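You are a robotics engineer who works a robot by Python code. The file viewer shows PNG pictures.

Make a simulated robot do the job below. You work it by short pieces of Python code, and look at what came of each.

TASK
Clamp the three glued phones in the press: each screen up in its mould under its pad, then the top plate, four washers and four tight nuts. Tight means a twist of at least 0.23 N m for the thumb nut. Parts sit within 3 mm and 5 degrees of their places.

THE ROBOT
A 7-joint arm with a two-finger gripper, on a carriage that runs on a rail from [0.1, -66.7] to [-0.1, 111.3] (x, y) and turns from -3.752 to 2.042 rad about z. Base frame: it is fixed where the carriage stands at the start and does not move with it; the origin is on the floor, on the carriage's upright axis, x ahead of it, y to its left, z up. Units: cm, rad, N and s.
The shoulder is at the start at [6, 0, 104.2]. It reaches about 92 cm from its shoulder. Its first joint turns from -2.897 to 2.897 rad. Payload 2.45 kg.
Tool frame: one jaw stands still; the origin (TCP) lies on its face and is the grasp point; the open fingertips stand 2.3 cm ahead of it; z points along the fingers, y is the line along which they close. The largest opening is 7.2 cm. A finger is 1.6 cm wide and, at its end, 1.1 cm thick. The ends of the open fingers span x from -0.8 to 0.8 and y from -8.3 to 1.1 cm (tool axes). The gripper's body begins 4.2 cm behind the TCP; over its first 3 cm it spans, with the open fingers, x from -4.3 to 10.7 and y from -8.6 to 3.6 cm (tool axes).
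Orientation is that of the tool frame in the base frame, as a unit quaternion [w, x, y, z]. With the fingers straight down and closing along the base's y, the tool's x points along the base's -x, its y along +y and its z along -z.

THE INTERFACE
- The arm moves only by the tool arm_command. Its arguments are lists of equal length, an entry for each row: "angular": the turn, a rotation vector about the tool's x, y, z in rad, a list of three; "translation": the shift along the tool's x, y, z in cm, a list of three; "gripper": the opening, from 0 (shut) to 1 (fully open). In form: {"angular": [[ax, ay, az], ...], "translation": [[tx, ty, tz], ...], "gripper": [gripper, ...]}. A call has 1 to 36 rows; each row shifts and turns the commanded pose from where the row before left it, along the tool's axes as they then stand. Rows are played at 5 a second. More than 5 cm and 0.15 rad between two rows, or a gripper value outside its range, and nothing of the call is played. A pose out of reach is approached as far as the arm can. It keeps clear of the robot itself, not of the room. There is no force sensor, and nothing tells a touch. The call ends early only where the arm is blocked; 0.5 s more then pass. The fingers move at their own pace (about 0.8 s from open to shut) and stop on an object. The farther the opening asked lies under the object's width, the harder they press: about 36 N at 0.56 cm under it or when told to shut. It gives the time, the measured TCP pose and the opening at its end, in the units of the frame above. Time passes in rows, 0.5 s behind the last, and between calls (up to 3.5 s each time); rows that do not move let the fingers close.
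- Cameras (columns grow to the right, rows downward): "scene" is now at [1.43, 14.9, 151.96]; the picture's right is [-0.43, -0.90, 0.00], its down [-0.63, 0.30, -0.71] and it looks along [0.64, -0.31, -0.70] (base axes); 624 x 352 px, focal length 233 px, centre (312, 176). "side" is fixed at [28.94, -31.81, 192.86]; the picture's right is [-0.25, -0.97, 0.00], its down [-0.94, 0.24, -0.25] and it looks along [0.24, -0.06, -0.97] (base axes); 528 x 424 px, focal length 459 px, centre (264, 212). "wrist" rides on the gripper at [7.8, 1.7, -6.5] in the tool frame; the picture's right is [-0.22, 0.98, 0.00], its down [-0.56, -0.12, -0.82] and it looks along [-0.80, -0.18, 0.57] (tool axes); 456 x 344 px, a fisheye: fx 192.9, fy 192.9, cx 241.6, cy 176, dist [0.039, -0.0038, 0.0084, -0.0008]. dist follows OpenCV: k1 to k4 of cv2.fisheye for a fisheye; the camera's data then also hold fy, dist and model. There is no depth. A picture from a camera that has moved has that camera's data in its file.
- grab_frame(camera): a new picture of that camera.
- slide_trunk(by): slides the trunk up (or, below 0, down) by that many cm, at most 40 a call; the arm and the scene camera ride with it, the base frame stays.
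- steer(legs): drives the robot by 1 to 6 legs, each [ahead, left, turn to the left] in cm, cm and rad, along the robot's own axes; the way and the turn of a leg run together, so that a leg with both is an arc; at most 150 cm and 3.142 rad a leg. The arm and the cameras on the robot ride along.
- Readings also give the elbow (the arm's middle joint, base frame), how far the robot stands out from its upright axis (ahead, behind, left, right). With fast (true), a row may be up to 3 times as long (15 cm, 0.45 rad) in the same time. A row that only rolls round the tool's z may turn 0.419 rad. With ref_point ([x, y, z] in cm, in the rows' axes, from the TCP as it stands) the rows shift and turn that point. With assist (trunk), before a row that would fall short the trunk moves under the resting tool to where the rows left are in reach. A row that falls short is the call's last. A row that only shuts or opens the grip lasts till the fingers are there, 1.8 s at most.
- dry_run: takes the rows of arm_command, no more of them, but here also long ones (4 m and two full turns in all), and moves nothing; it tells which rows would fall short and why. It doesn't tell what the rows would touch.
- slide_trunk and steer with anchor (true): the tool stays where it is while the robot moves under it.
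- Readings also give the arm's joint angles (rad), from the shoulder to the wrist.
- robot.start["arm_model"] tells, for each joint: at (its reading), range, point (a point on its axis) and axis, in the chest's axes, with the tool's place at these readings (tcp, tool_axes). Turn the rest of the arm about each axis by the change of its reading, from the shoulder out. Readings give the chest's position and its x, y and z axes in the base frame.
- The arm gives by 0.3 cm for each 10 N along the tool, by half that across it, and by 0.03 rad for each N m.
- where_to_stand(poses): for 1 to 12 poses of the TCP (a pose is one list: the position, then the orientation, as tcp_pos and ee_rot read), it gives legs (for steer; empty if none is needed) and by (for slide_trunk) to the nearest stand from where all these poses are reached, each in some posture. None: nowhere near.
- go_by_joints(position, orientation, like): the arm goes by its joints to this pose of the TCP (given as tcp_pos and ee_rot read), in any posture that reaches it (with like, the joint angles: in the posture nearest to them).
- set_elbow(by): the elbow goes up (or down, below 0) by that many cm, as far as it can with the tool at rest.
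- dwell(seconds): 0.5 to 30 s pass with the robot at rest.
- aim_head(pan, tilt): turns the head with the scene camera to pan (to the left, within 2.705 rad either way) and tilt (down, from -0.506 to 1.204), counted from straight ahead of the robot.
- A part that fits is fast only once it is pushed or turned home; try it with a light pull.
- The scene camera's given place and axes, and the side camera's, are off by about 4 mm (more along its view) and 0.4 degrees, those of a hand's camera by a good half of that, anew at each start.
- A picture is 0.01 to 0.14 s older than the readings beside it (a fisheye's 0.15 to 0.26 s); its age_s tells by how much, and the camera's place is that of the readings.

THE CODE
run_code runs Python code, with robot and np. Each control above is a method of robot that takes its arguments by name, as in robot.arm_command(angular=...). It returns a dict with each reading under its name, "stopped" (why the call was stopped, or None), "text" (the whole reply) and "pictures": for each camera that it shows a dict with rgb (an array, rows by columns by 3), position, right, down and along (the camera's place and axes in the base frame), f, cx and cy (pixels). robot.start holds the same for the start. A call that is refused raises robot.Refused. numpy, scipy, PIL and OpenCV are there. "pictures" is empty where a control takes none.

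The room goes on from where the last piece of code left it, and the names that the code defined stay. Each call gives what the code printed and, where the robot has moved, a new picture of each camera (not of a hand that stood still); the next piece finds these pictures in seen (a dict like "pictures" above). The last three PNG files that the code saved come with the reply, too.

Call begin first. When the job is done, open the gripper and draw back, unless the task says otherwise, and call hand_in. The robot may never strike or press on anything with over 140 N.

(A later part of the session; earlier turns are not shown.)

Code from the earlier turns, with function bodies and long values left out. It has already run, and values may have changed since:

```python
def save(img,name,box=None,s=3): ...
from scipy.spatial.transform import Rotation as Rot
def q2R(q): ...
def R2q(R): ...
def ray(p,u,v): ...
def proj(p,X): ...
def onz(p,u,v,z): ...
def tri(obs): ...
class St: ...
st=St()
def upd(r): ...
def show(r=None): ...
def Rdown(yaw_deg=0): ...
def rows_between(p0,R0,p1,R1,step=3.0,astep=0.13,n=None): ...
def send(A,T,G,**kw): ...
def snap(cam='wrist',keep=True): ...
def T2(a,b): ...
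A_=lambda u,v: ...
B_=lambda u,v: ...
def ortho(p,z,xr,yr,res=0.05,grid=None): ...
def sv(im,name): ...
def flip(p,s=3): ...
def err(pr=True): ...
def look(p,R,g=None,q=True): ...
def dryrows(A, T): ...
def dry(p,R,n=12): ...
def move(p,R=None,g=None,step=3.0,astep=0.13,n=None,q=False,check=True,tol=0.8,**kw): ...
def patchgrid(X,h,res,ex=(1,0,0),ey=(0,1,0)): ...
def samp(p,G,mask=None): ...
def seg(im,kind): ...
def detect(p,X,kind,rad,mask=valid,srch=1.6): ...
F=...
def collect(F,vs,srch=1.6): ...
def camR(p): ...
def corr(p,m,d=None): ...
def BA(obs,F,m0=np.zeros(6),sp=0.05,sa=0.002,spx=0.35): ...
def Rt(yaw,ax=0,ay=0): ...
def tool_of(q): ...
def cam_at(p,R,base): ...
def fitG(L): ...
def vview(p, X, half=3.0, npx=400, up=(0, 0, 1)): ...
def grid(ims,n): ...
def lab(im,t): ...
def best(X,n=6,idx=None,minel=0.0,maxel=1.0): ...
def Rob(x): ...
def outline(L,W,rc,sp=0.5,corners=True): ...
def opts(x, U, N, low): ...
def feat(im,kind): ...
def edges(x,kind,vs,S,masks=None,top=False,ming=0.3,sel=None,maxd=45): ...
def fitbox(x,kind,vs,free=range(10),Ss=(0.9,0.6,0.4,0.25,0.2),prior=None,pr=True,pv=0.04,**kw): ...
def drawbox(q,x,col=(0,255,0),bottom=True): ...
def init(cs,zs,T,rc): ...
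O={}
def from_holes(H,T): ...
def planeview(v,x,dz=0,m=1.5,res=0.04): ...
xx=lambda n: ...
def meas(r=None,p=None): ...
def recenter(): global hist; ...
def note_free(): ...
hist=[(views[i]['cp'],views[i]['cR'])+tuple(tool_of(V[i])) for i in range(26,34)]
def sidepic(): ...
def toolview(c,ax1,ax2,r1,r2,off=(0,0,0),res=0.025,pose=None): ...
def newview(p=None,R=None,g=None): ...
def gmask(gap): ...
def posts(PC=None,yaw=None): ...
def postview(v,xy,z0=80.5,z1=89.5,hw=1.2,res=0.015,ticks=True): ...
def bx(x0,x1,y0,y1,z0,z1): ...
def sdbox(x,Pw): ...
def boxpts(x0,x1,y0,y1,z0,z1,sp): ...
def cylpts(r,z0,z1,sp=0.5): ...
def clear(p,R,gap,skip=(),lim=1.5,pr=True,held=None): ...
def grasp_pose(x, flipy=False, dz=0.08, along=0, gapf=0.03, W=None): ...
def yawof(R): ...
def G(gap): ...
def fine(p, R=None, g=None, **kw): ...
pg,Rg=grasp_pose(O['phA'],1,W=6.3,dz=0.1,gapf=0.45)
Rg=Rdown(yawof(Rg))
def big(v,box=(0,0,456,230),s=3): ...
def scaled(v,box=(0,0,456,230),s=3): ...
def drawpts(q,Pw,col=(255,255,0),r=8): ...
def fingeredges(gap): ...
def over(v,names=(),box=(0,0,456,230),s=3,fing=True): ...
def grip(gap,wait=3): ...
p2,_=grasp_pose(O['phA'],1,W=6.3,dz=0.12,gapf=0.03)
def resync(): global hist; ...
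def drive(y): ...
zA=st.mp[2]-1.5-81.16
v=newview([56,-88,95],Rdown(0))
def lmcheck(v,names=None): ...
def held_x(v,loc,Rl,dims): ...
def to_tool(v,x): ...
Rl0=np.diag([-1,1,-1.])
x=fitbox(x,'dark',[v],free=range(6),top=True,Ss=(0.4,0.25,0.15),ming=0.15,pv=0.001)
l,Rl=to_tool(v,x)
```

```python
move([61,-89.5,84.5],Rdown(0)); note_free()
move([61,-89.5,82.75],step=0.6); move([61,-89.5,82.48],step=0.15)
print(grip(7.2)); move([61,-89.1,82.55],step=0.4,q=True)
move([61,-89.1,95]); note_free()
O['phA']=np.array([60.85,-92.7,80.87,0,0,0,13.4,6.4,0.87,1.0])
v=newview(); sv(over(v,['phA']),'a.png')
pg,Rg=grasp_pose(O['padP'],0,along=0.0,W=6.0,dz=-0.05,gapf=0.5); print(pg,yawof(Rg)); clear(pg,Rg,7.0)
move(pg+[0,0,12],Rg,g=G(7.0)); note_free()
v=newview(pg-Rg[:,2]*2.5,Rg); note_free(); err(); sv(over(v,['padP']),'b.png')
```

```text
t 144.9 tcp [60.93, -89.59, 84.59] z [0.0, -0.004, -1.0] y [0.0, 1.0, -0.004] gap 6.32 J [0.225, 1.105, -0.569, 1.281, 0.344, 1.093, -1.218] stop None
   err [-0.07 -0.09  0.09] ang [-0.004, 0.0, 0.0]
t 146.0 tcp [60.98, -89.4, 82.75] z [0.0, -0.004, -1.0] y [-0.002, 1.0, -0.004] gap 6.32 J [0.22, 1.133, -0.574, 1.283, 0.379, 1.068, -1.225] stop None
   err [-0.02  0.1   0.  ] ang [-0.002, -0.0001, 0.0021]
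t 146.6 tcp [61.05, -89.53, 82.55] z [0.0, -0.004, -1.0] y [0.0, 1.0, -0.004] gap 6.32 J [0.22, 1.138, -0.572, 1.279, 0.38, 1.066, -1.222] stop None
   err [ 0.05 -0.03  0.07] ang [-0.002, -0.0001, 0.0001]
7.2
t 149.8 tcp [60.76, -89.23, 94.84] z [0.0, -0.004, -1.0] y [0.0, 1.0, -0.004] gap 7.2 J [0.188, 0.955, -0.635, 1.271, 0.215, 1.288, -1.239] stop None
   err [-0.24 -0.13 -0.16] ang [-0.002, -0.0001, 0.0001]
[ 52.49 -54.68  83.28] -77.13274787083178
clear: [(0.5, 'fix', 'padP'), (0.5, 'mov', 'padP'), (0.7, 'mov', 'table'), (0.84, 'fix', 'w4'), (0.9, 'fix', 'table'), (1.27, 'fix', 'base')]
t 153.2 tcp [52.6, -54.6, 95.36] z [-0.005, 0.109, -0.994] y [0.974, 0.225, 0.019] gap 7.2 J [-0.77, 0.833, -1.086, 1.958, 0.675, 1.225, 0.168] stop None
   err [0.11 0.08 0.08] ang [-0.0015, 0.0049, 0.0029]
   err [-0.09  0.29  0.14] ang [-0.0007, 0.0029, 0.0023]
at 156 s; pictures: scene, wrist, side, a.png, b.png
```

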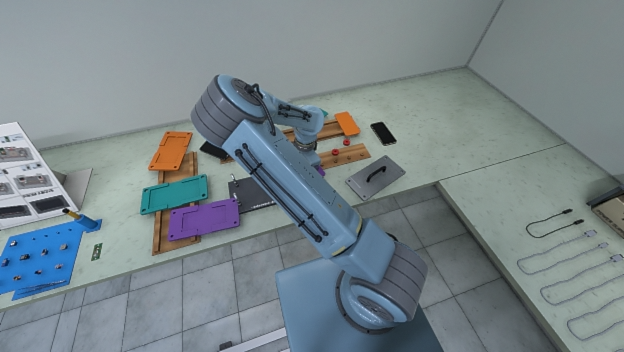

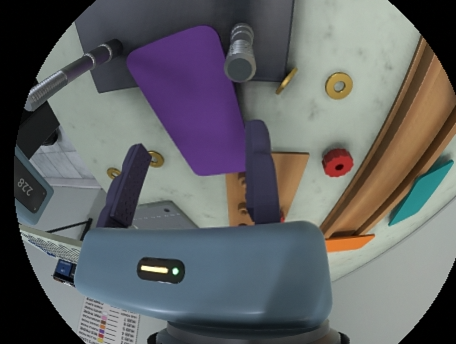

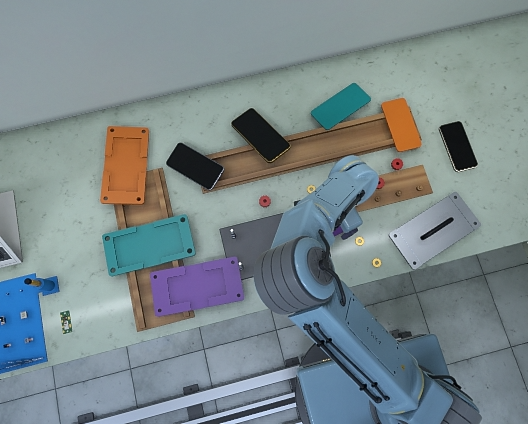

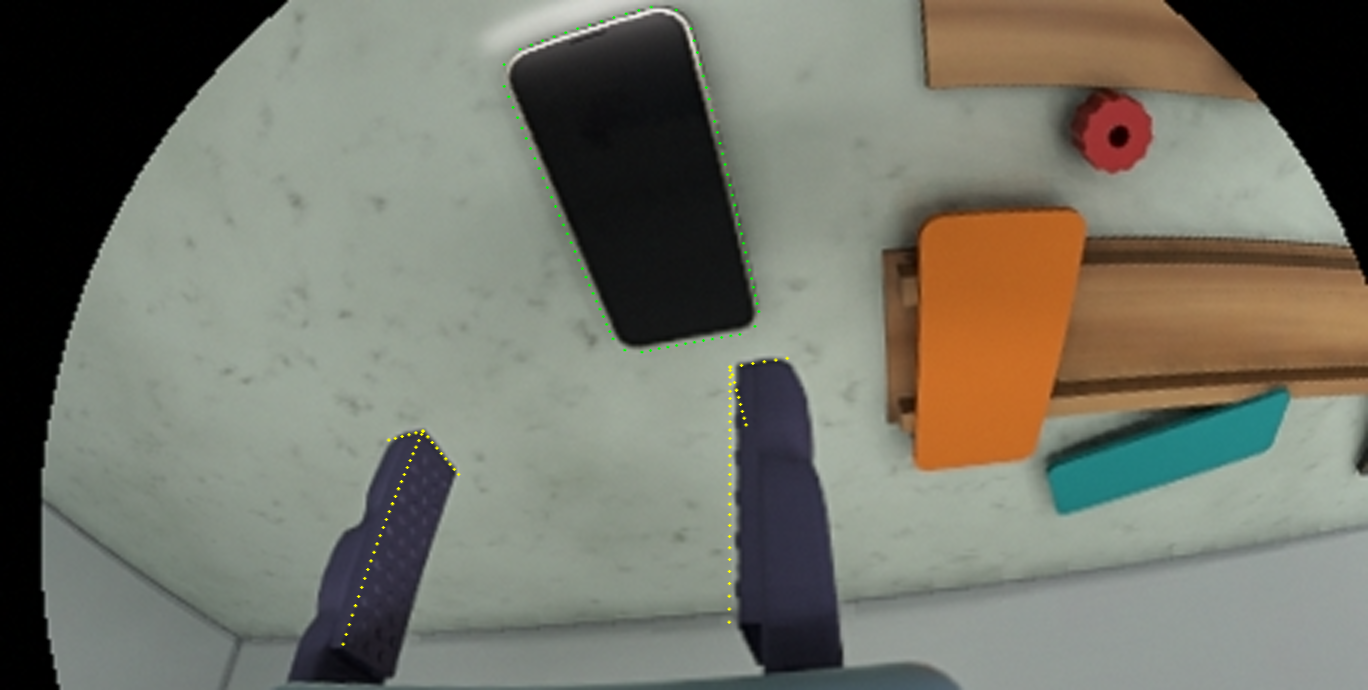

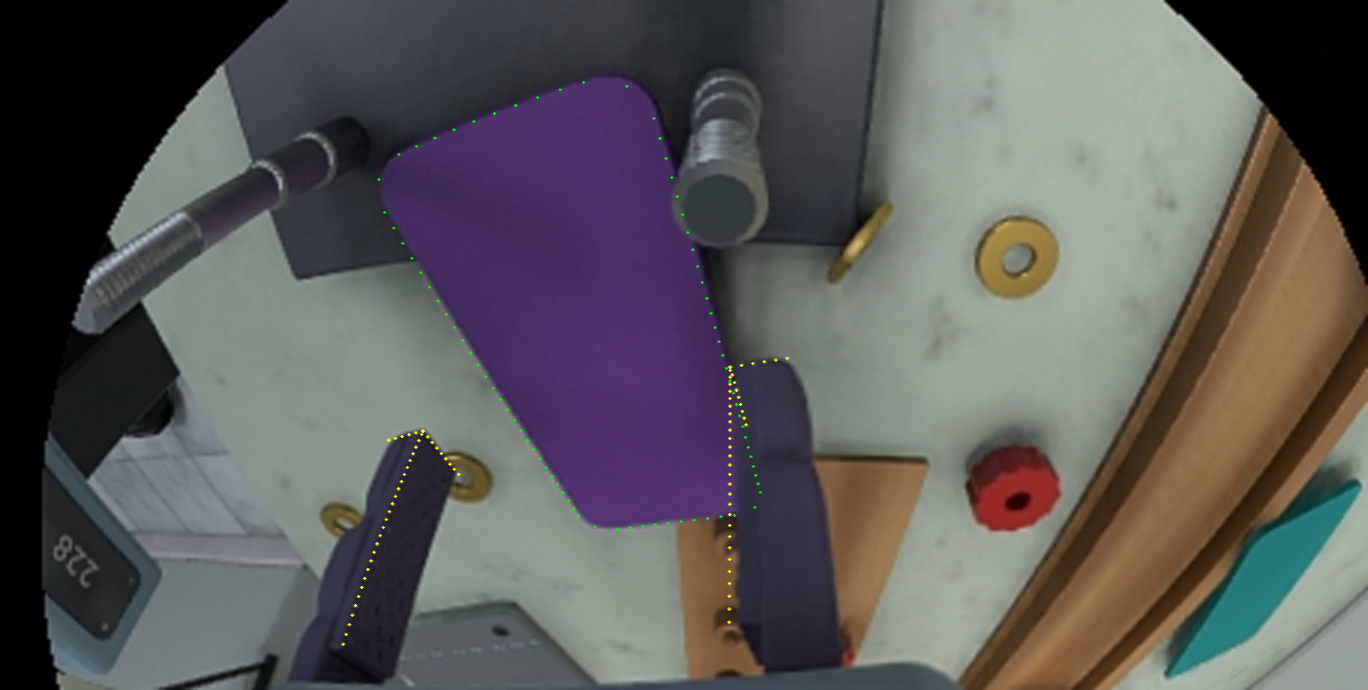

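```python
print({n:sdbox(O['padP'],np.array([[*xy,81.8]])).round(2) for n,xy in posts().items()})
move(pg,Rg,step=0.8)
p2,_=grasp_pose(O['padP'],0,W=6.0,dz=-0.05,gapf=0.03); move(p2,Rg,step=0.3)
for gp in (6.3,5.85,5.55): print(gp,grip(gp))
v=newview(); sv(over(v,['padP']),'a.png'); 
lP,RlP=to_tool(v,O['padP']); print(lP)
move(p2+[0,-0.3,1.2],Rg,step=0.4); move(p2+[0.3,-1.5,3.0],Rg,step=0.8); v=newview(); sv(over(v,[held_x(v,lP,RlP,O['padP'][6:])]),'b.png')
```

```text
{'NL': array([19.]), 'FL': array([18.31]), 'NR': array([1.32]), 'FR': array([1.21])}
t 156.9 tcp [52.49, -54.53, 83.43] z [-0.004, 0.11, -0.994] y [0.973, 0.228, 0.021] gap 7.2 J [-0.67, 1.033, -0.909, 1.991, 1.004, 1.058, 0.017] stop None
   err [-0.    0.15  0.15] ang [0.0, 0.0035, 0.0056]
t 157.6 tcp [52.1, -54.74, 83.29] z [-0.003, 0.112, -0.994] y [0.974, 0.225, 0.023] gap 7.2 J [-0.67, 1.03, -0.908, 2.005, 1.012, 1.051, 0.007] stop None
   err [0.07 0.05 0.02] ang [0.0016, 0.0024, 0.0027]
6.3 6.27
5.85 5.96
5.55 5.89
[-0.   -3.03  1.95]
t 162.1 tcp [52.04, -55.05, 84.58] z [-0.003, 0.112, -0.994] y [0.974, 0.225, 0.023] gap 5.89 J [-0.672, 1.004, -0.922, 2.011, 0.977, 1.061, 0.017] stop None
   err [0.01 0.04 0.11] ang [0.0016, 0.0024, 0.0027]
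t 163.0 tcp [52.53, -56.26, 86.43] z [-0.003, 0.112, -0.994] y [0.974, 0.225, 0.023] gap 5.89 J [-0.654, 0.972, -0.942, 1.998, 0.916, 1.084, 0.026] stop None
   err [0.2  0.03 0.16] ang [0.0016, 0.0024, 0.0027]
at 164 s; pictures: scene, wrist, side, a.png, b.png
```

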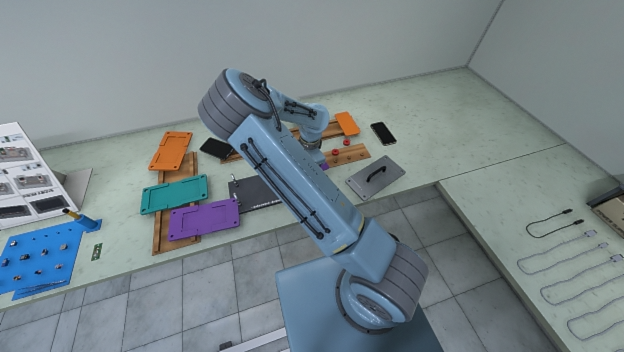

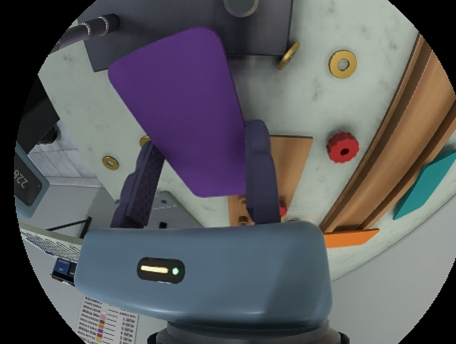

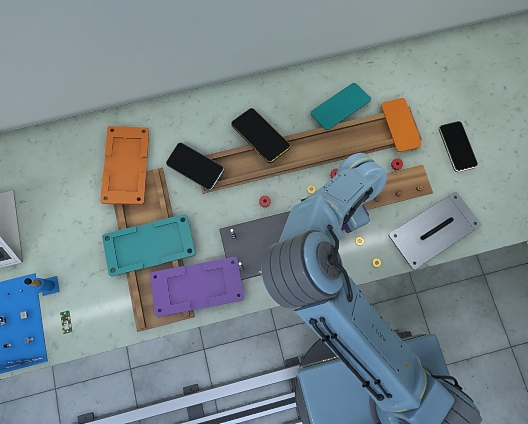

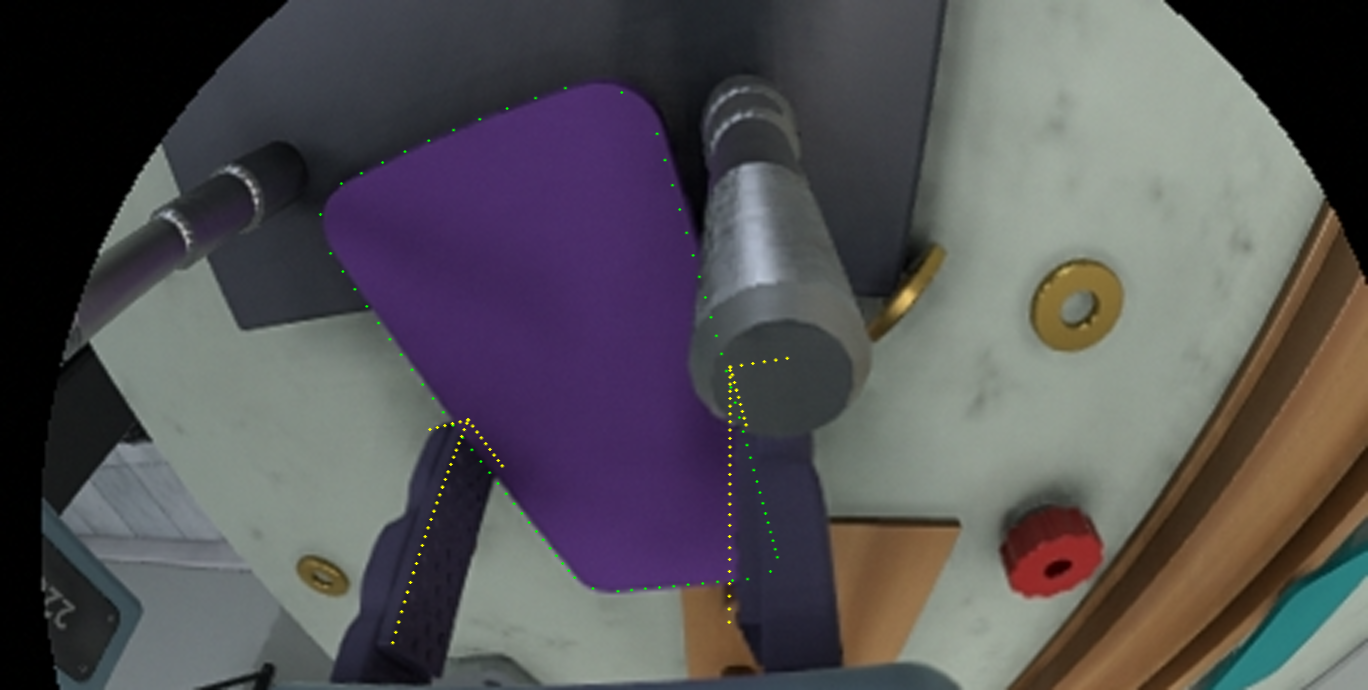

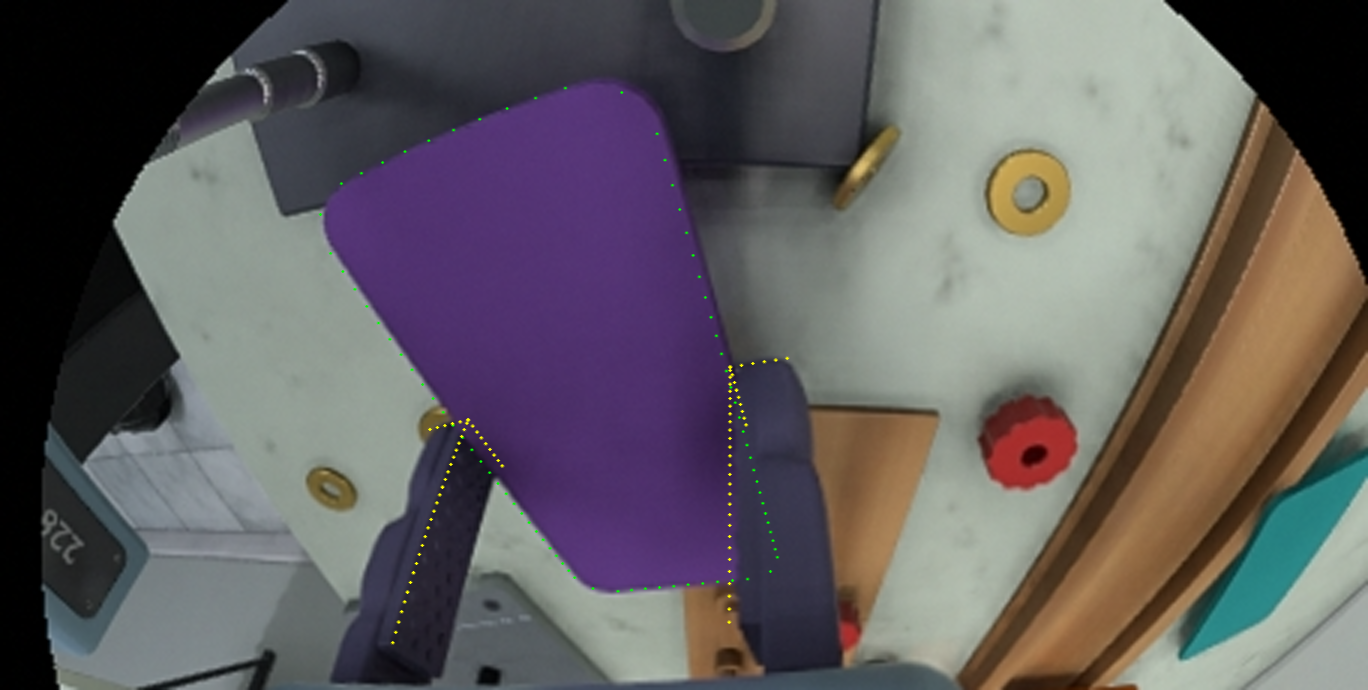

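```python
move([53,-58,96],Rg); note_free()
move([49,-99,94],Rdown(-30)); note_free()
move([49,-99,84.2],Rdown(-30)); note_free()
move([49,-99,82.7],step=0.5); move([49,-99,82.42],step=0.15)
v=newview(); xP=held_x(v,lP,RlP,O['padP'][6:]); print(xP[:3])
print(grip(7.0)); move(st.cp+st.cR[:,1]*0.4+[0,0,0.1],step=0.4,q=True)
move(st.cp+[0,0,8]); note_free()
xP[2]=80.38; xP[4:6]=0
v=newview(); O['padP']=fitbox(xP,'p',[v],free=[0,1,3],Ss=(0.4,0.2)); sv(over(v,['padP']),'a.png')
move([49,-80,100],Rdown(0)); note_free()
```

```text
t 164.8 tcp [53.26, -58.03, 96.13] z [-0.003, 0.112, -0.994] y [0.974, 0.225, 0.023] gap 5.89 J [-0.681, 0.813, -1.068, 1.934, 0.63, 1.234, 0.127] stop None
   err [ 0.26 -0.03  0.13] ang [0.0016, 0.0024, 0.0027]
t 168.1 tcp [49.05, -98.85, 93.74] z [0.005, -0.003, -1.0] y [0.504, 0.864, -0.0] gap 5.89 J [0.335, 0.925, -0.747, 1.468, 0.363, 1.197, -1.056] stop None
   err [ 0.05  0.15 -0.26] ang [-0.0035, -0.0053, -0.0047]
t 169.4 tcp [49.03, -98.9, 84.36] z [0.005, -0.004, -1.0] y [0.506, 0.863, -0.0] gap 5.89 J [0.37, 1.068, -0.675, 1.485, 0.525, 1.019, -1.065] stop None
   err [0.03 0.1  0.16] ang [-0.0035, -0.0053, -0.0066]
t 170.7 tcp [49.05, -99.04, 82.65] z [0.003, -0.003, -1.0] y [0.497, 0.868, -0.001] gap 5.89 J [0.379, 1.091, -0.658, 1.482, 0.543, 0.995, -1.07] stop None
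   err [ 0.05 -0.04 -0.05] ang [-0.0025, -0.0028, 0.0041]
t 171.2 tcp [49.05, -98.93, 82.8] z [0.004, -0.001, -1.0] y [0.497, 0.868, 0.001] gap 5.89 J [0.38, 1.094, -0.656, 1.48, 0.546, 0.991, -1.07] stop None
   err [0.05 0.07 0.38] ang [-0.0006, -0.0033, 0.0041]
[  47.51 -101.61   80.78]
6.98
t 174.5 tcp [49.26, -98.64, 90.69] z [0.003, -0.003, -1.0] y [0.497, 0.868, -0.001] gap 6.98 J [0.337, 0.974, -0.73, 1.482, 0.426, 1.136, -1.065] stop None
   err [0.06 0.01 0.17] ang [-0.0025, -0.0028, 0.0041]
c [  47.57 -101.65   80.38] ypr [-30.   0.   0.] LWT rc [13.06  6.01  0.4   1.  ] n 62 views 1 med 0.09 inl 1.0
t 176.8 tcp [49.12, -80.01, 100.18] z [0.004, 0.002, -1.0] y [-0.002, 1.0, 0.002] gap 6.98 J [-0.044, 0.586, -0.716, 1.861, 0.218, 1.026, -1.192] stop None
   err [ 0.12 -0.01  0.18] ang [0.002, -0.004, 0.002]
at 177 s; pictures: scene, wrist, side, a.png
```

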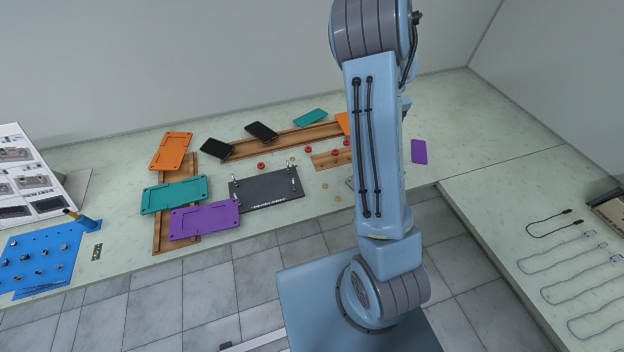

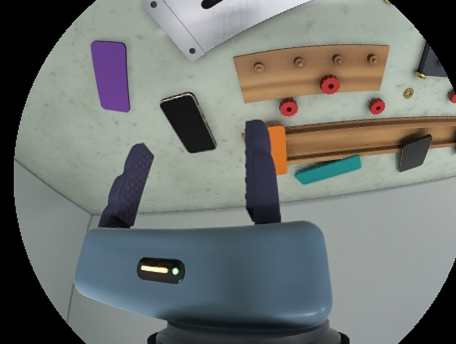

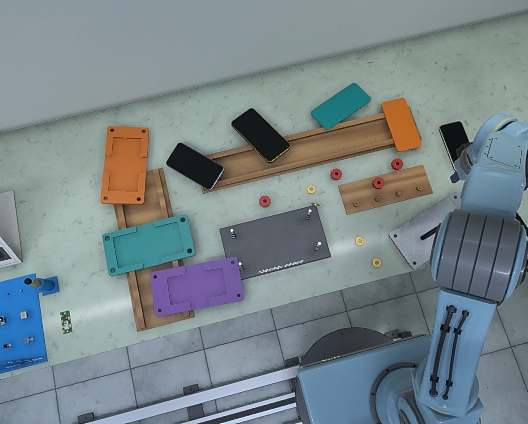

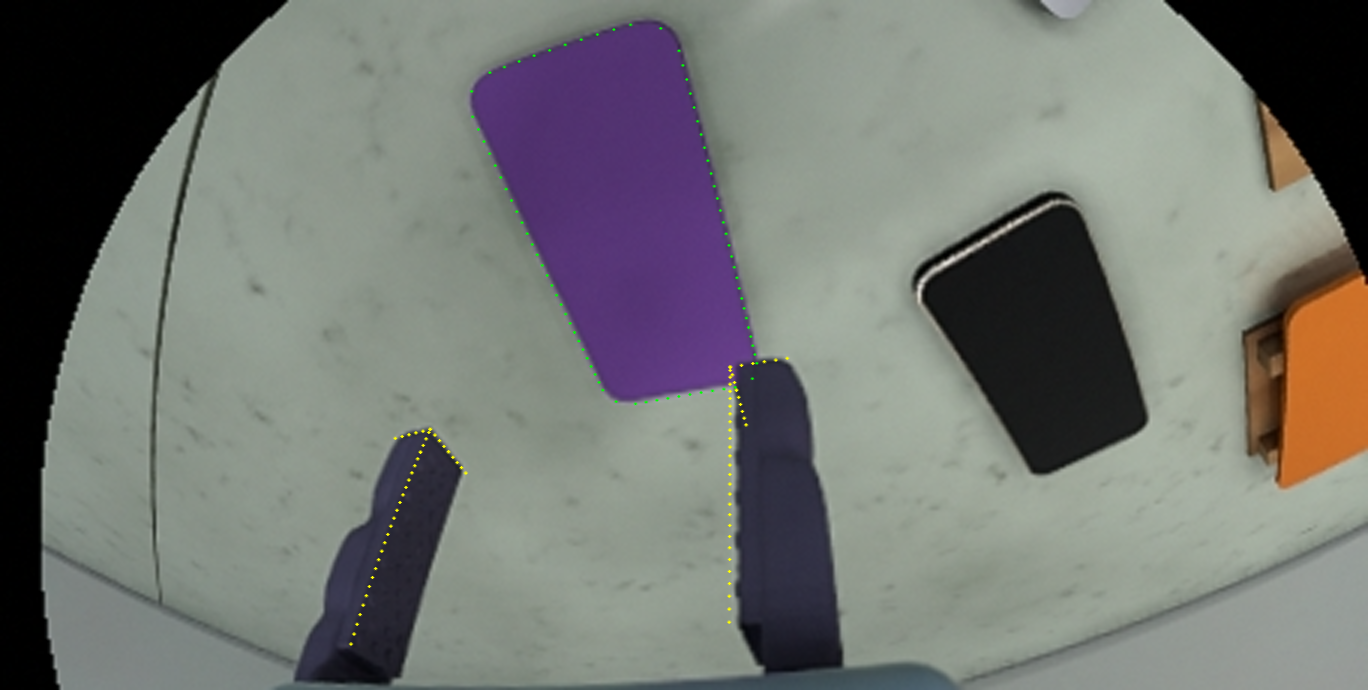

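```python
AM=robot.start['arm_model']
def FK(J,cp,cA):
    R=np.eye(3); t=np.zeros(3)
    for j in range(7):
        a=np.array(AM['axis'][j]); a/=np.linalg.norm(a); p=np.array(AM['point'][j]); Rj=Rot.from_rotvec(a*(J[j]-AM['at'][j])).as_matrix()
        t=R@(p-Rj@p)+t; R=R@Rj
    C=np.array(cA).T
    return np.array(cp)+C@(R@np.array(AM['tcp'])+t), C@R@np.array(AM['tool_axes']).T
move([49,-60,100],Rdown(0),q=True)
drive(-28); 
def mould_grip(x,wall,end=1,dz=0.07,gapf=0.03):
    R=Rob(x); ey=R[:,0]*end; ez=-R[:,2]; Rt_=np.stack([np.cross(ey,ez),ey,ez],1)
    return x[:3]+ey*(10.6+gapf)+R[:,2]*(-0.5+dz+2.3),Rt_
pg,Rg=mould_grip(O['mP'],3.8,1,gapf=0.5); print(pg,yawof(Rg))
va=newview([50,-38,95],Rdown(0),g=G(5.2)); note_free()
vb=newview(pg+[3,0,8],Rg); note_free()
v=newview(pg+[0,0,2],Rg); note_free(); err()
r=st.r; print(FK(r['joint angles'],r['chest position'],r['chest axes'])[0],st.p,st.mp)
sv(over(v,['mP']),'a.png'); sv(ortho(va,81.16,(40,56),(-53,-26),0.03),'b.png'); lmcheck(va)
```

```text
robot [0.09, -28.28, 0.003] None
[42.94 -7.81 84.32] -3.5887389540169643
   err [ 0.08 -0.03 -0.05] ang [0.0008, 0.0006, 0.0007]
[42.99 -7.82 86.3 ] [43.05 -7.85 86.25] [43.02 -7.92 86.27]
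w2 [ 0.05 -0.01  0.  ]
p2 [0.03 0.03 0.  ]
t1 [0.03 0.06 0.  ]
t2 [0.06 0.06 0.  ]
k2 [ 0.06 -0.05  0.  ]
at 188 s; pictures: scene, wrist, side, a.png, b.png
```

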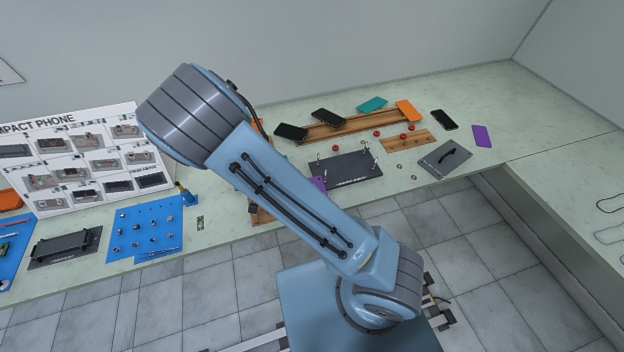

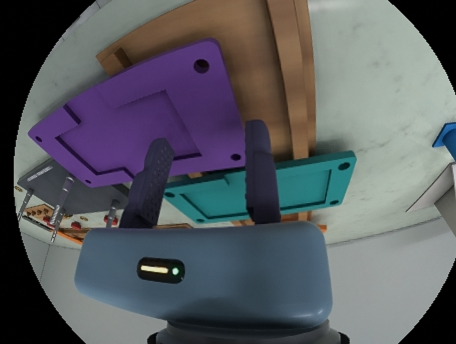

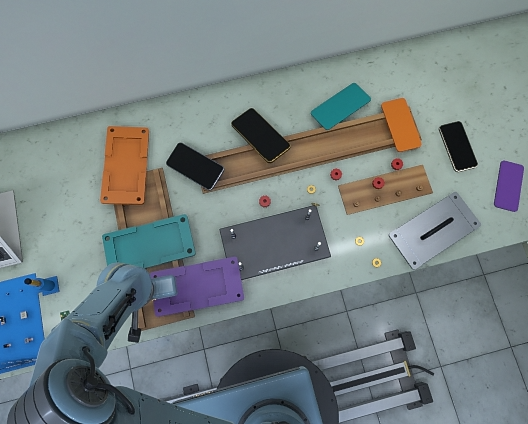

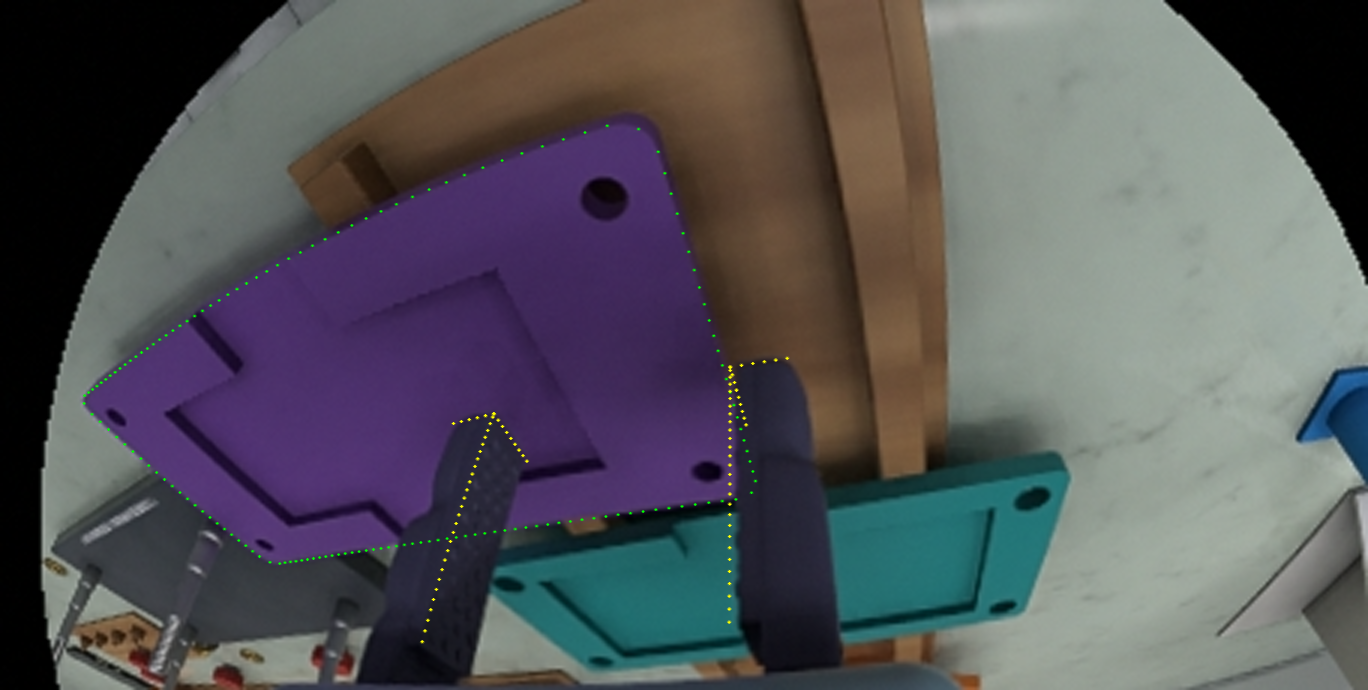

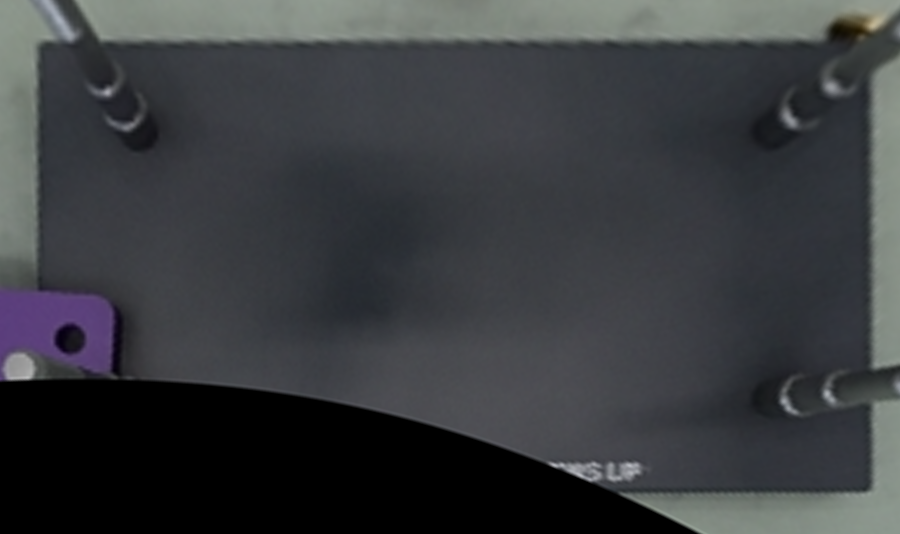

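```python
print(st.r['elbow'])
r=upd(robot.set_elbow(by=15)); print(r['elbow']); show(); err()
pg,Rg=mould_grip(O['mP'],3.8,1,gapf=0.5,dz=0.05)
move(pg,Rg,step=0.6)
p2,_=mould_grip(O['mP'],3.8,1,gapf=0.03,dz=0.05); move(p2,Rg,step=0.25)
for gp in (4.1,3.6,2.8): print(gp,grip(gp))
v=newview(); sv(over(v,['mP']),'a.png'); lM,RlM=to_tool(v,O['mP']); print(lM)
move(p2+[0,0.3,1.2],Rg,step=0.3); v=newview(); sv(over(v,[held_x(v,lM,RlM,O['mP'][6:])]),'b.png')
```

```text
[25.56, -5.79, 131.74]
[28.15, -10.3, 133.66]
t 188.9 tcp [43.06, -7.86, 86.25] z [0.004, 0.016, -1.0] y [0.062, 0.998, 0.016] gap 5.2 J [-0.723, 0.684, -0.29, 2.15, 0.456, 0.424, -0.073] stop None
   err [ 0.09 -0.04 -0.05] ang [0.0008, 0.0006, 0.0007]
t 189.9 tcp [42.96, -7.9, 84.28] z [0.006, 0.014, -1.0] y [0.064, 0.998, 0.014] gap 5.14 J [-0.691, 0.726, -0.25, 2.154, 0.496, 0.367, -0.082] stop None
   err [ 0.02 -0.1  -0.02] ang [-0.0013, -0.0014, -0.0014]
t 190.7 tcp [42.89, -8.23, 84.31] z [0.006, 0.01, -1.0] y [0.066, 0.998, 0.01] gap 5.12 J [-0.686, 0.724, -0.25, 2.157, 0.494, 0.363, -0.086] stop None
   err [-0.02  0.04  0.02] ang [-0.0053, -0.0012, -0.0034]
4.1 4.12
3.6 3.85
2.8 3.78
[  0.03 -10.59   1.98]
t 196.0 tcp [43.1, -8.12, 85.23] z [0.004, 0.014, -1.0] y [0.062, 0.998, 0.014] gap 3.78 J [-0.703, 0.703, -0.269, 2.154, 0.471, 0.396, -0.079] stop None
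   err [ 0.19 -0.15 -0.26] ang [-0.0012, 0.0006, 0.0006]
at 197 s; pictures: scene, wrist, side, a.png, b.png
```

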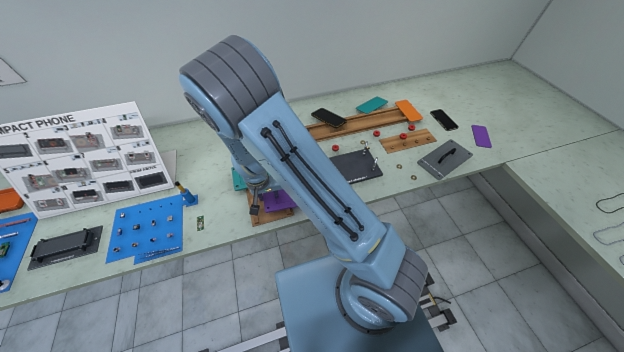

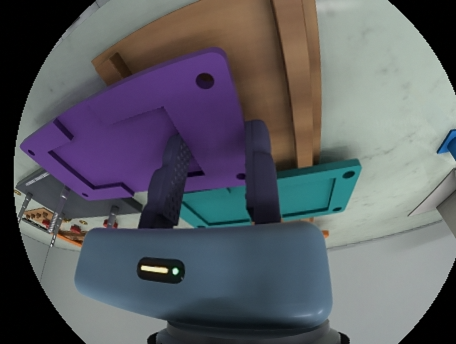

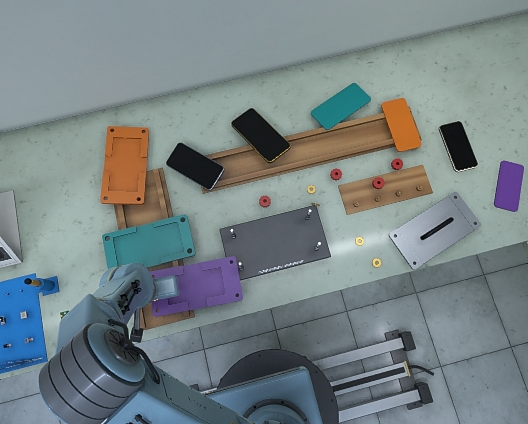

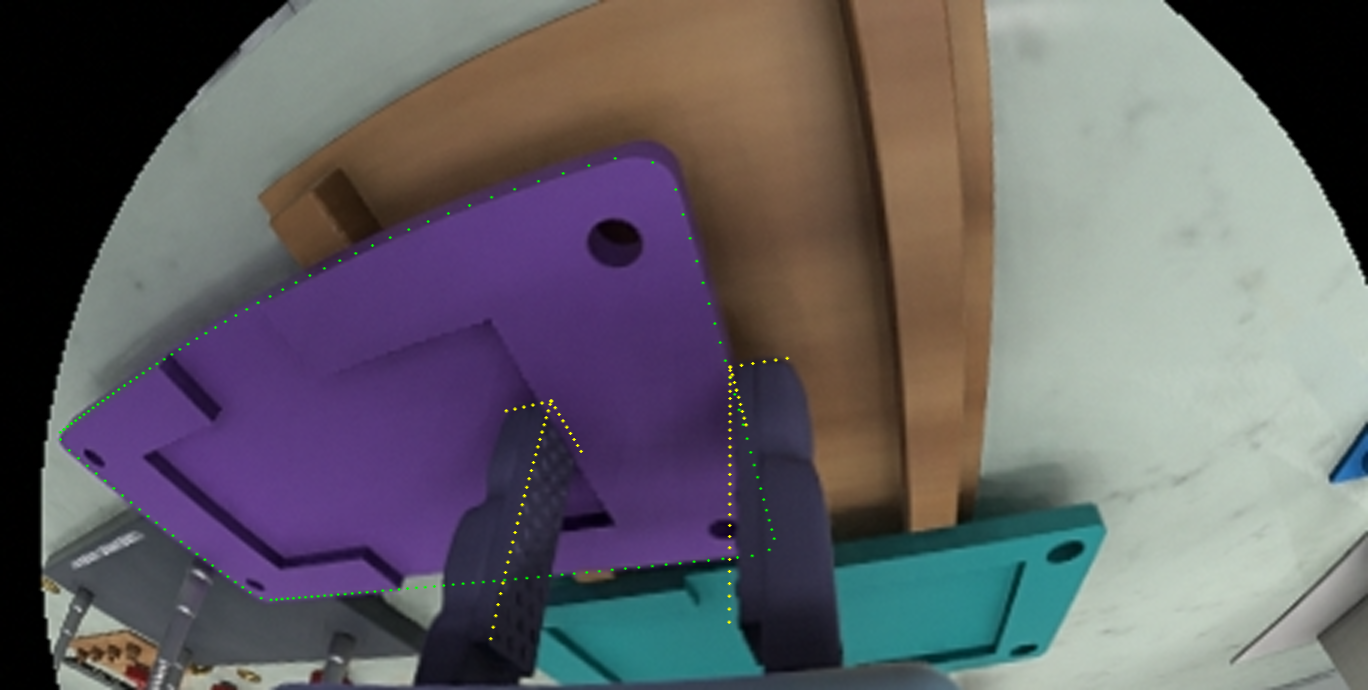

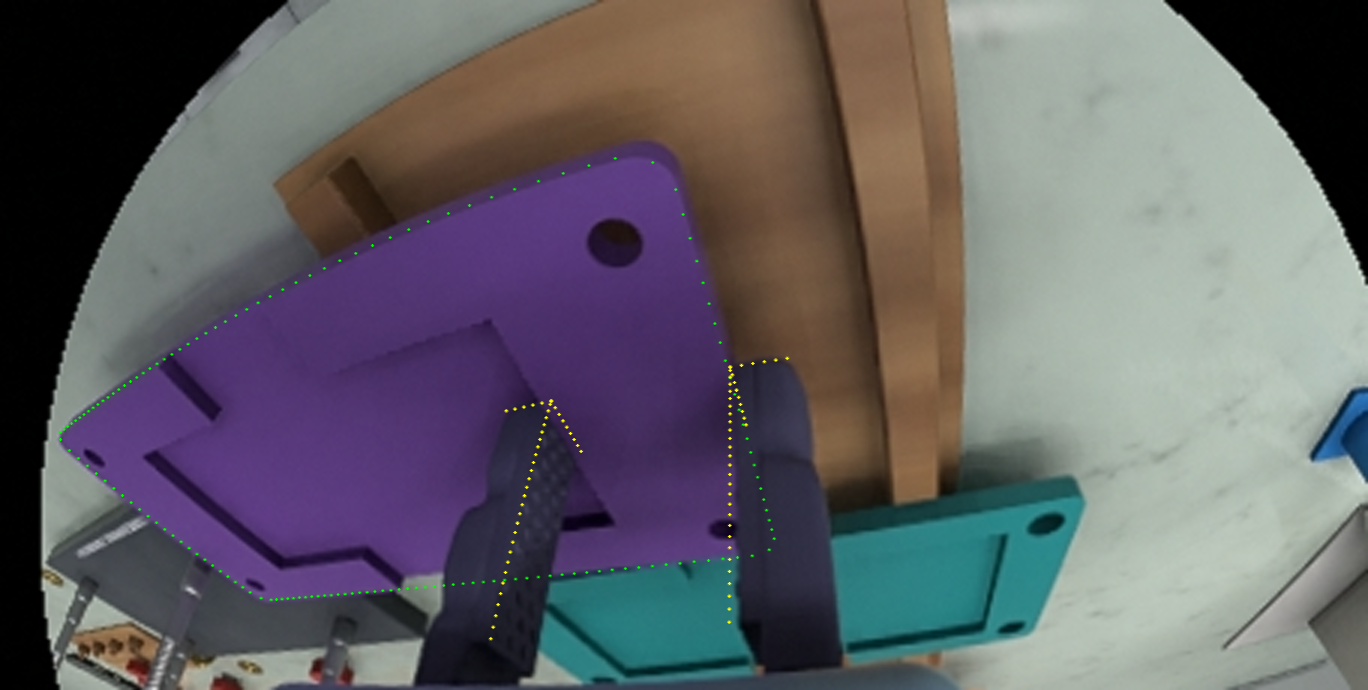

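```python
move([42.0,1.0,85.3],Rdown(0),step=1.5); note_free()
move([42.0,1.0,84.5],step=0.3); move([42.0,1.0,84.15],step=0.15)
v=newview(); xm=held_x(v,lM,RlM,O['mP'][6:]); print(xm[:3],np.degrees(xm[3:6]))
print(grip(4.8)); move(st.cp+[0,0.4,0.1],step=0.4,q=True); move(st.cp+[0,0,6]); note_free()
xm[2]=82.27; xm[4:6]=0; O['mP']=xm
pg,Rg=mould_grip(O['mT'],2.4,1,gapf=0.6,dz=0.03); Rg=Rdown(0); print(pg)
vb=newview(pg+[0,0,7],Rg,g=G(3.8)); note_free()
v=newview(pg+[0,0,2],Rg); note_free(); err()
sv(over(vb,['mP','mT']),'a.png'); sv(over(v,['mT']),'b.png')
```

```text
t 198.4 tcp [41.96, 0.84, 85.33] z [0.0, -0.002, -1.0] y [0.0, 1.0, -0.002] gap 3.78 J [-0.927, 0.768, -0.33, 2.002, 0.4, 0.529, 0.068] stop None
   err [-0.04 -0.16  0.03] ang [-0.002, 0.0, 0.0]
t 199.2 tcp [41.92, 0.97, 84.26] z [0.0, -0.002, -1.0] y [0.0, 1.0, -0.002] gap 3.78 J [-0.915, 0.785, -0.316, 2.0, 0.414, 0.508, 0.065] stop None
   err [-0.08 -0.03 -0.24] ang [-0.0016, -0.0001, -0.0002]
t 199.9 tcp [41.88, 0.93, 84.28] z [0.006, -0.004, -1.0] y [0.0, 1.0, -0.004] gap 3.78 J [-0.92, 0.789, -0.319, 1.998, 0.412, 0.506, 0.068] stop None
   err [-0.12 -0.07  0.13] ang [-0.0036, -0.0061, -0.0002]
[41.88 -9.7  82.36] [89.99 -0.08 -0.34]
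4.81
t 203.1 tcp [41.85, 1.43, 90.06] z [0.0, -0.002, -1.0] y [0.0, 1.0, -0.002] gap 4.79 J [-0.986, 0.677, -0.4, 1.986, 0.295, 0.661, 0.103] stop None
   err [-0.15  0.03 -0.19] ang [-0.0016, -0.0001, -0.0002]
[54.91  1.63 84.11]
   err [ 0.23  0.12 -0.03] ang [-0.0018, 0.0001, 0.0002]
at 206 s; pictures: scene, wrist, side, a.png, b.png
```

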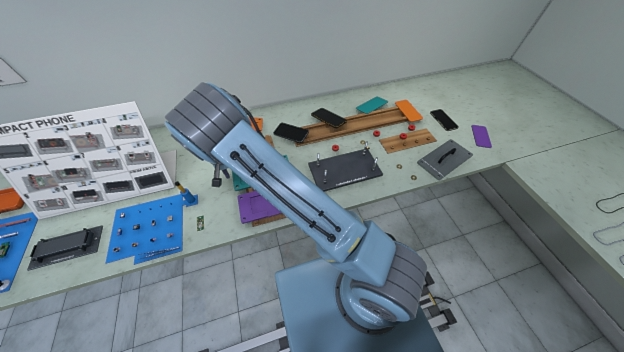

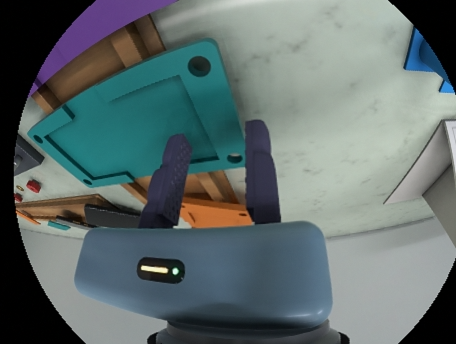

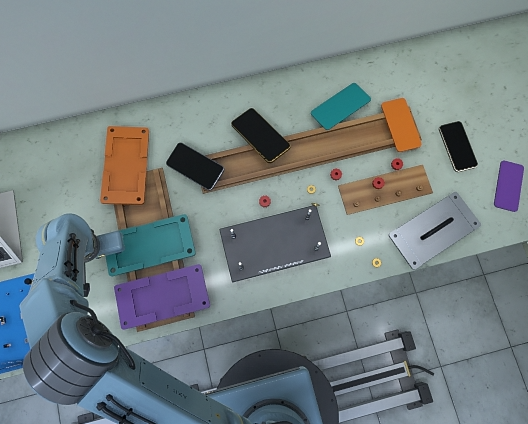

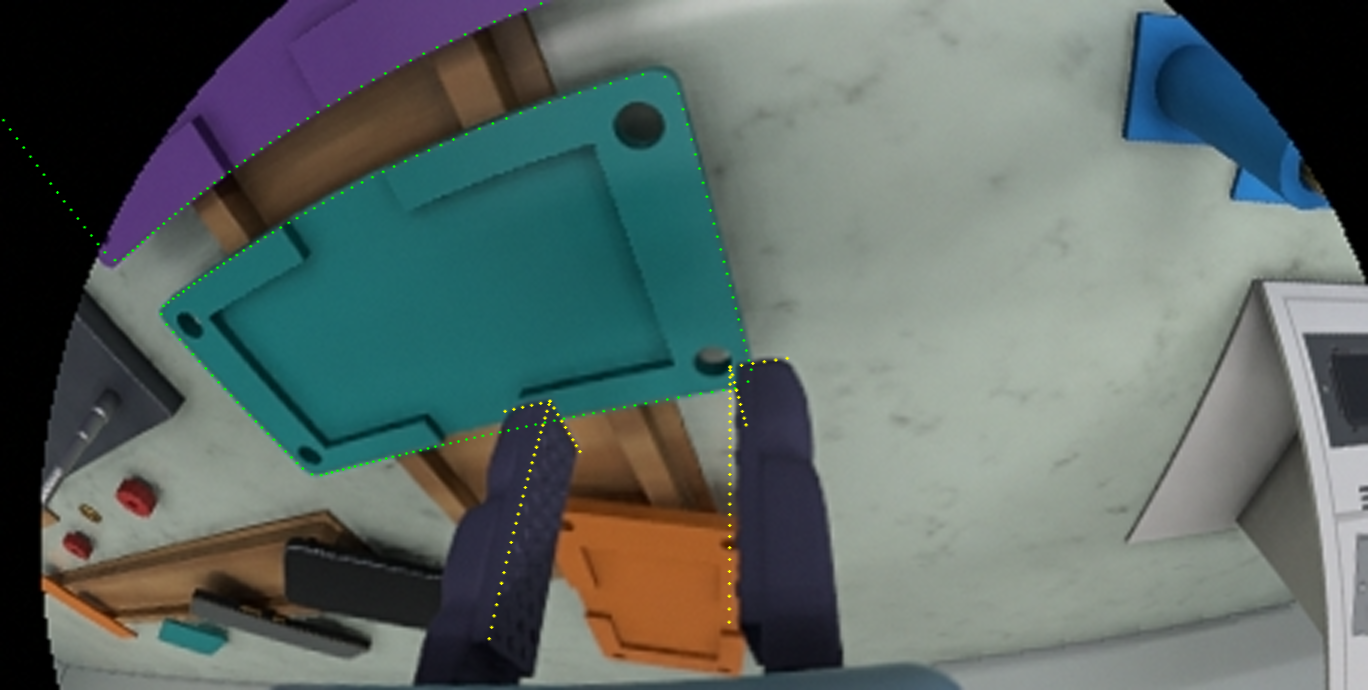

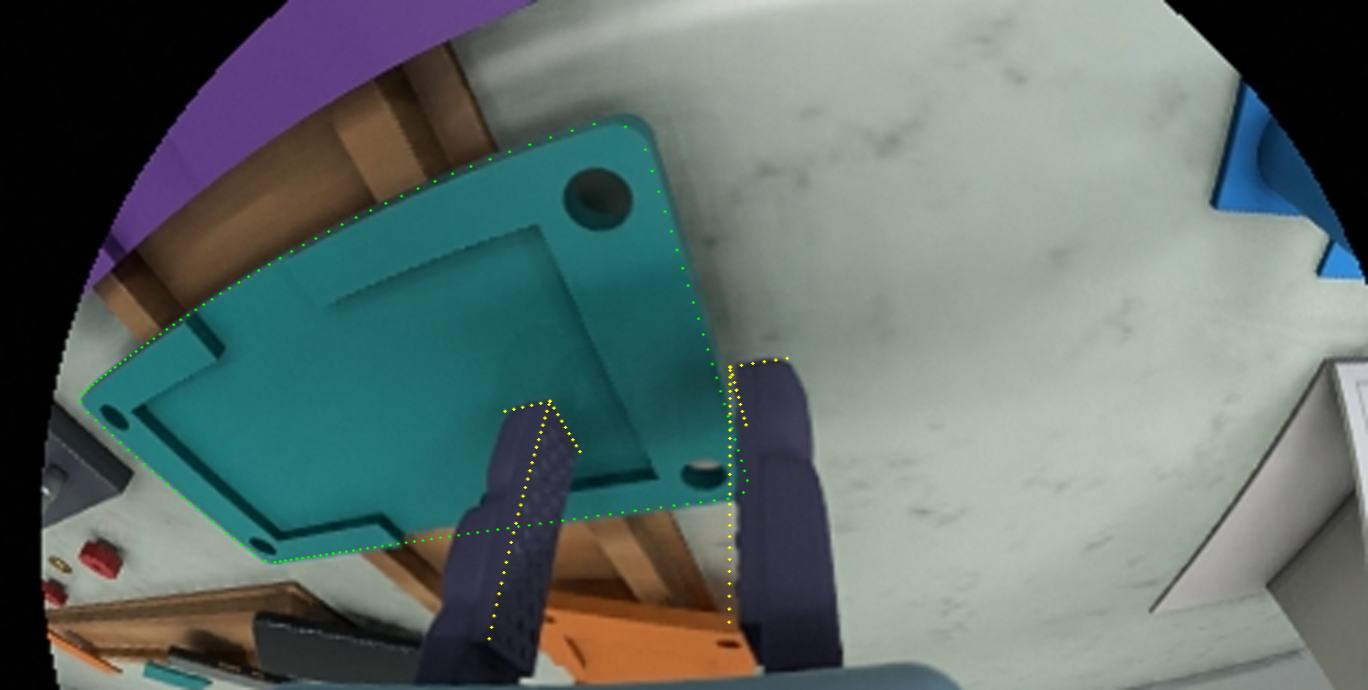

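```python
pg[0]-=0.08
move(pg,Rg,step=0.6); p2=pg+[0,-0.55,0]; move(p2,Rg,step=0.28)
for gp in (2.8,2.2,1.4): print(gp,grip(gp))
v=newview(); lM,RlM=to_tool(v,O['mT']); print(lM)
move(p2+[0,0,1.5],Rg,step=0.4); move(p2+[0,0,11],Rg,step=2); note_free()
def fit_held(v,l,Rl,dims,kind,free=range(6),**kw):
    x=held_x(v,l,Rl,dims); x=fitbox(x,kind,[v],free=free,pv=0.001,**kw); return to_tool(v,x)+(x,)
def holes_of(x): R=Rob(x); return np.array([x[:3]+R[:,0]*a+R[:,1]*b for a in(9.4,-9.4) for b in(4,-4)])
def circ(c,R,r,n=24): t=np.linspace(0,6.283,n,endpoint=False); return c+r*(np.cos(t)[:,None]*R[:,0]+np.sin(t)[:,None]*R[:,1])
v=newview(); x=held_x(v,lM,RlM,O['mT'][6:])
q=scaled(v); q['rgb']=drawbox(q,x,bottom=False)
for h in holes_of(x): q=drawpts(q,circ(h,Rob(x),0.6),(255,0,0),6)
sv(q['rgb'],'a.png')
sv(grid([samp(v,patchgrid(h,1.2,0.008,Rob(x)[:,0],Rob(x)[:,1])[0]) for h in holes_of(x)],4),'b.png')
```

```text
t 207.6 tcp [54.81, 1.64, 84.16] z [0.0, -0.004, -1.0] y [0.0, 1.0, -0.004] gap 3.81 J [-0.775, 0.955, -0.367, 1.567, 0.244, 0.824, -0.014] stop None
   err [-0.02  0.01  0.05] ang [-0.004, 0.0, 0.0]
t 208.5 tcp [54.75, 1.07, 84.22] z [0.002, -0.006, -1.0] y [0.0, 1.0, -0.006] gap 3.76 J [-0.77, 0.949, -0.367, 1.581, 0.246, 0.813, -0.019] stop None
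   err [-0.08 -0.01  0.11] ang [-0.006, -0.002, 0.0]
2.8 2.76
2.2 2.42
1.4 2.42
[ -0.02 -10.47   1.99]
t 213.3 tcp [54.92, 1.09, 85.42] z [0.002, -0.002, -1.0] y [0.0, 1.0, -0.002] gap 2.42 J [-0.77, 0.925, -0.37, 1.585, 0.23, 0.836, -0.023] stop None
   err [ 0.09  0.01 -0.19] ang [-0.002, -0.002, 0.0]
t 214.8 tcp [54.82, 0.96, 94.9] z [0.002, -0.004, -1.0] y [0.0, 1.0, -0.004] gap 2.42 J [-0.799, 0.777, -0.421, 1.559, 0.093, 1.038, -0.024] stop None
   err [-0.01 -0.12 -0.21] ang [-0.004, -0.002, 0.0]
at 215 s; pictures: scene, wrist, side, a.png, b.png
```

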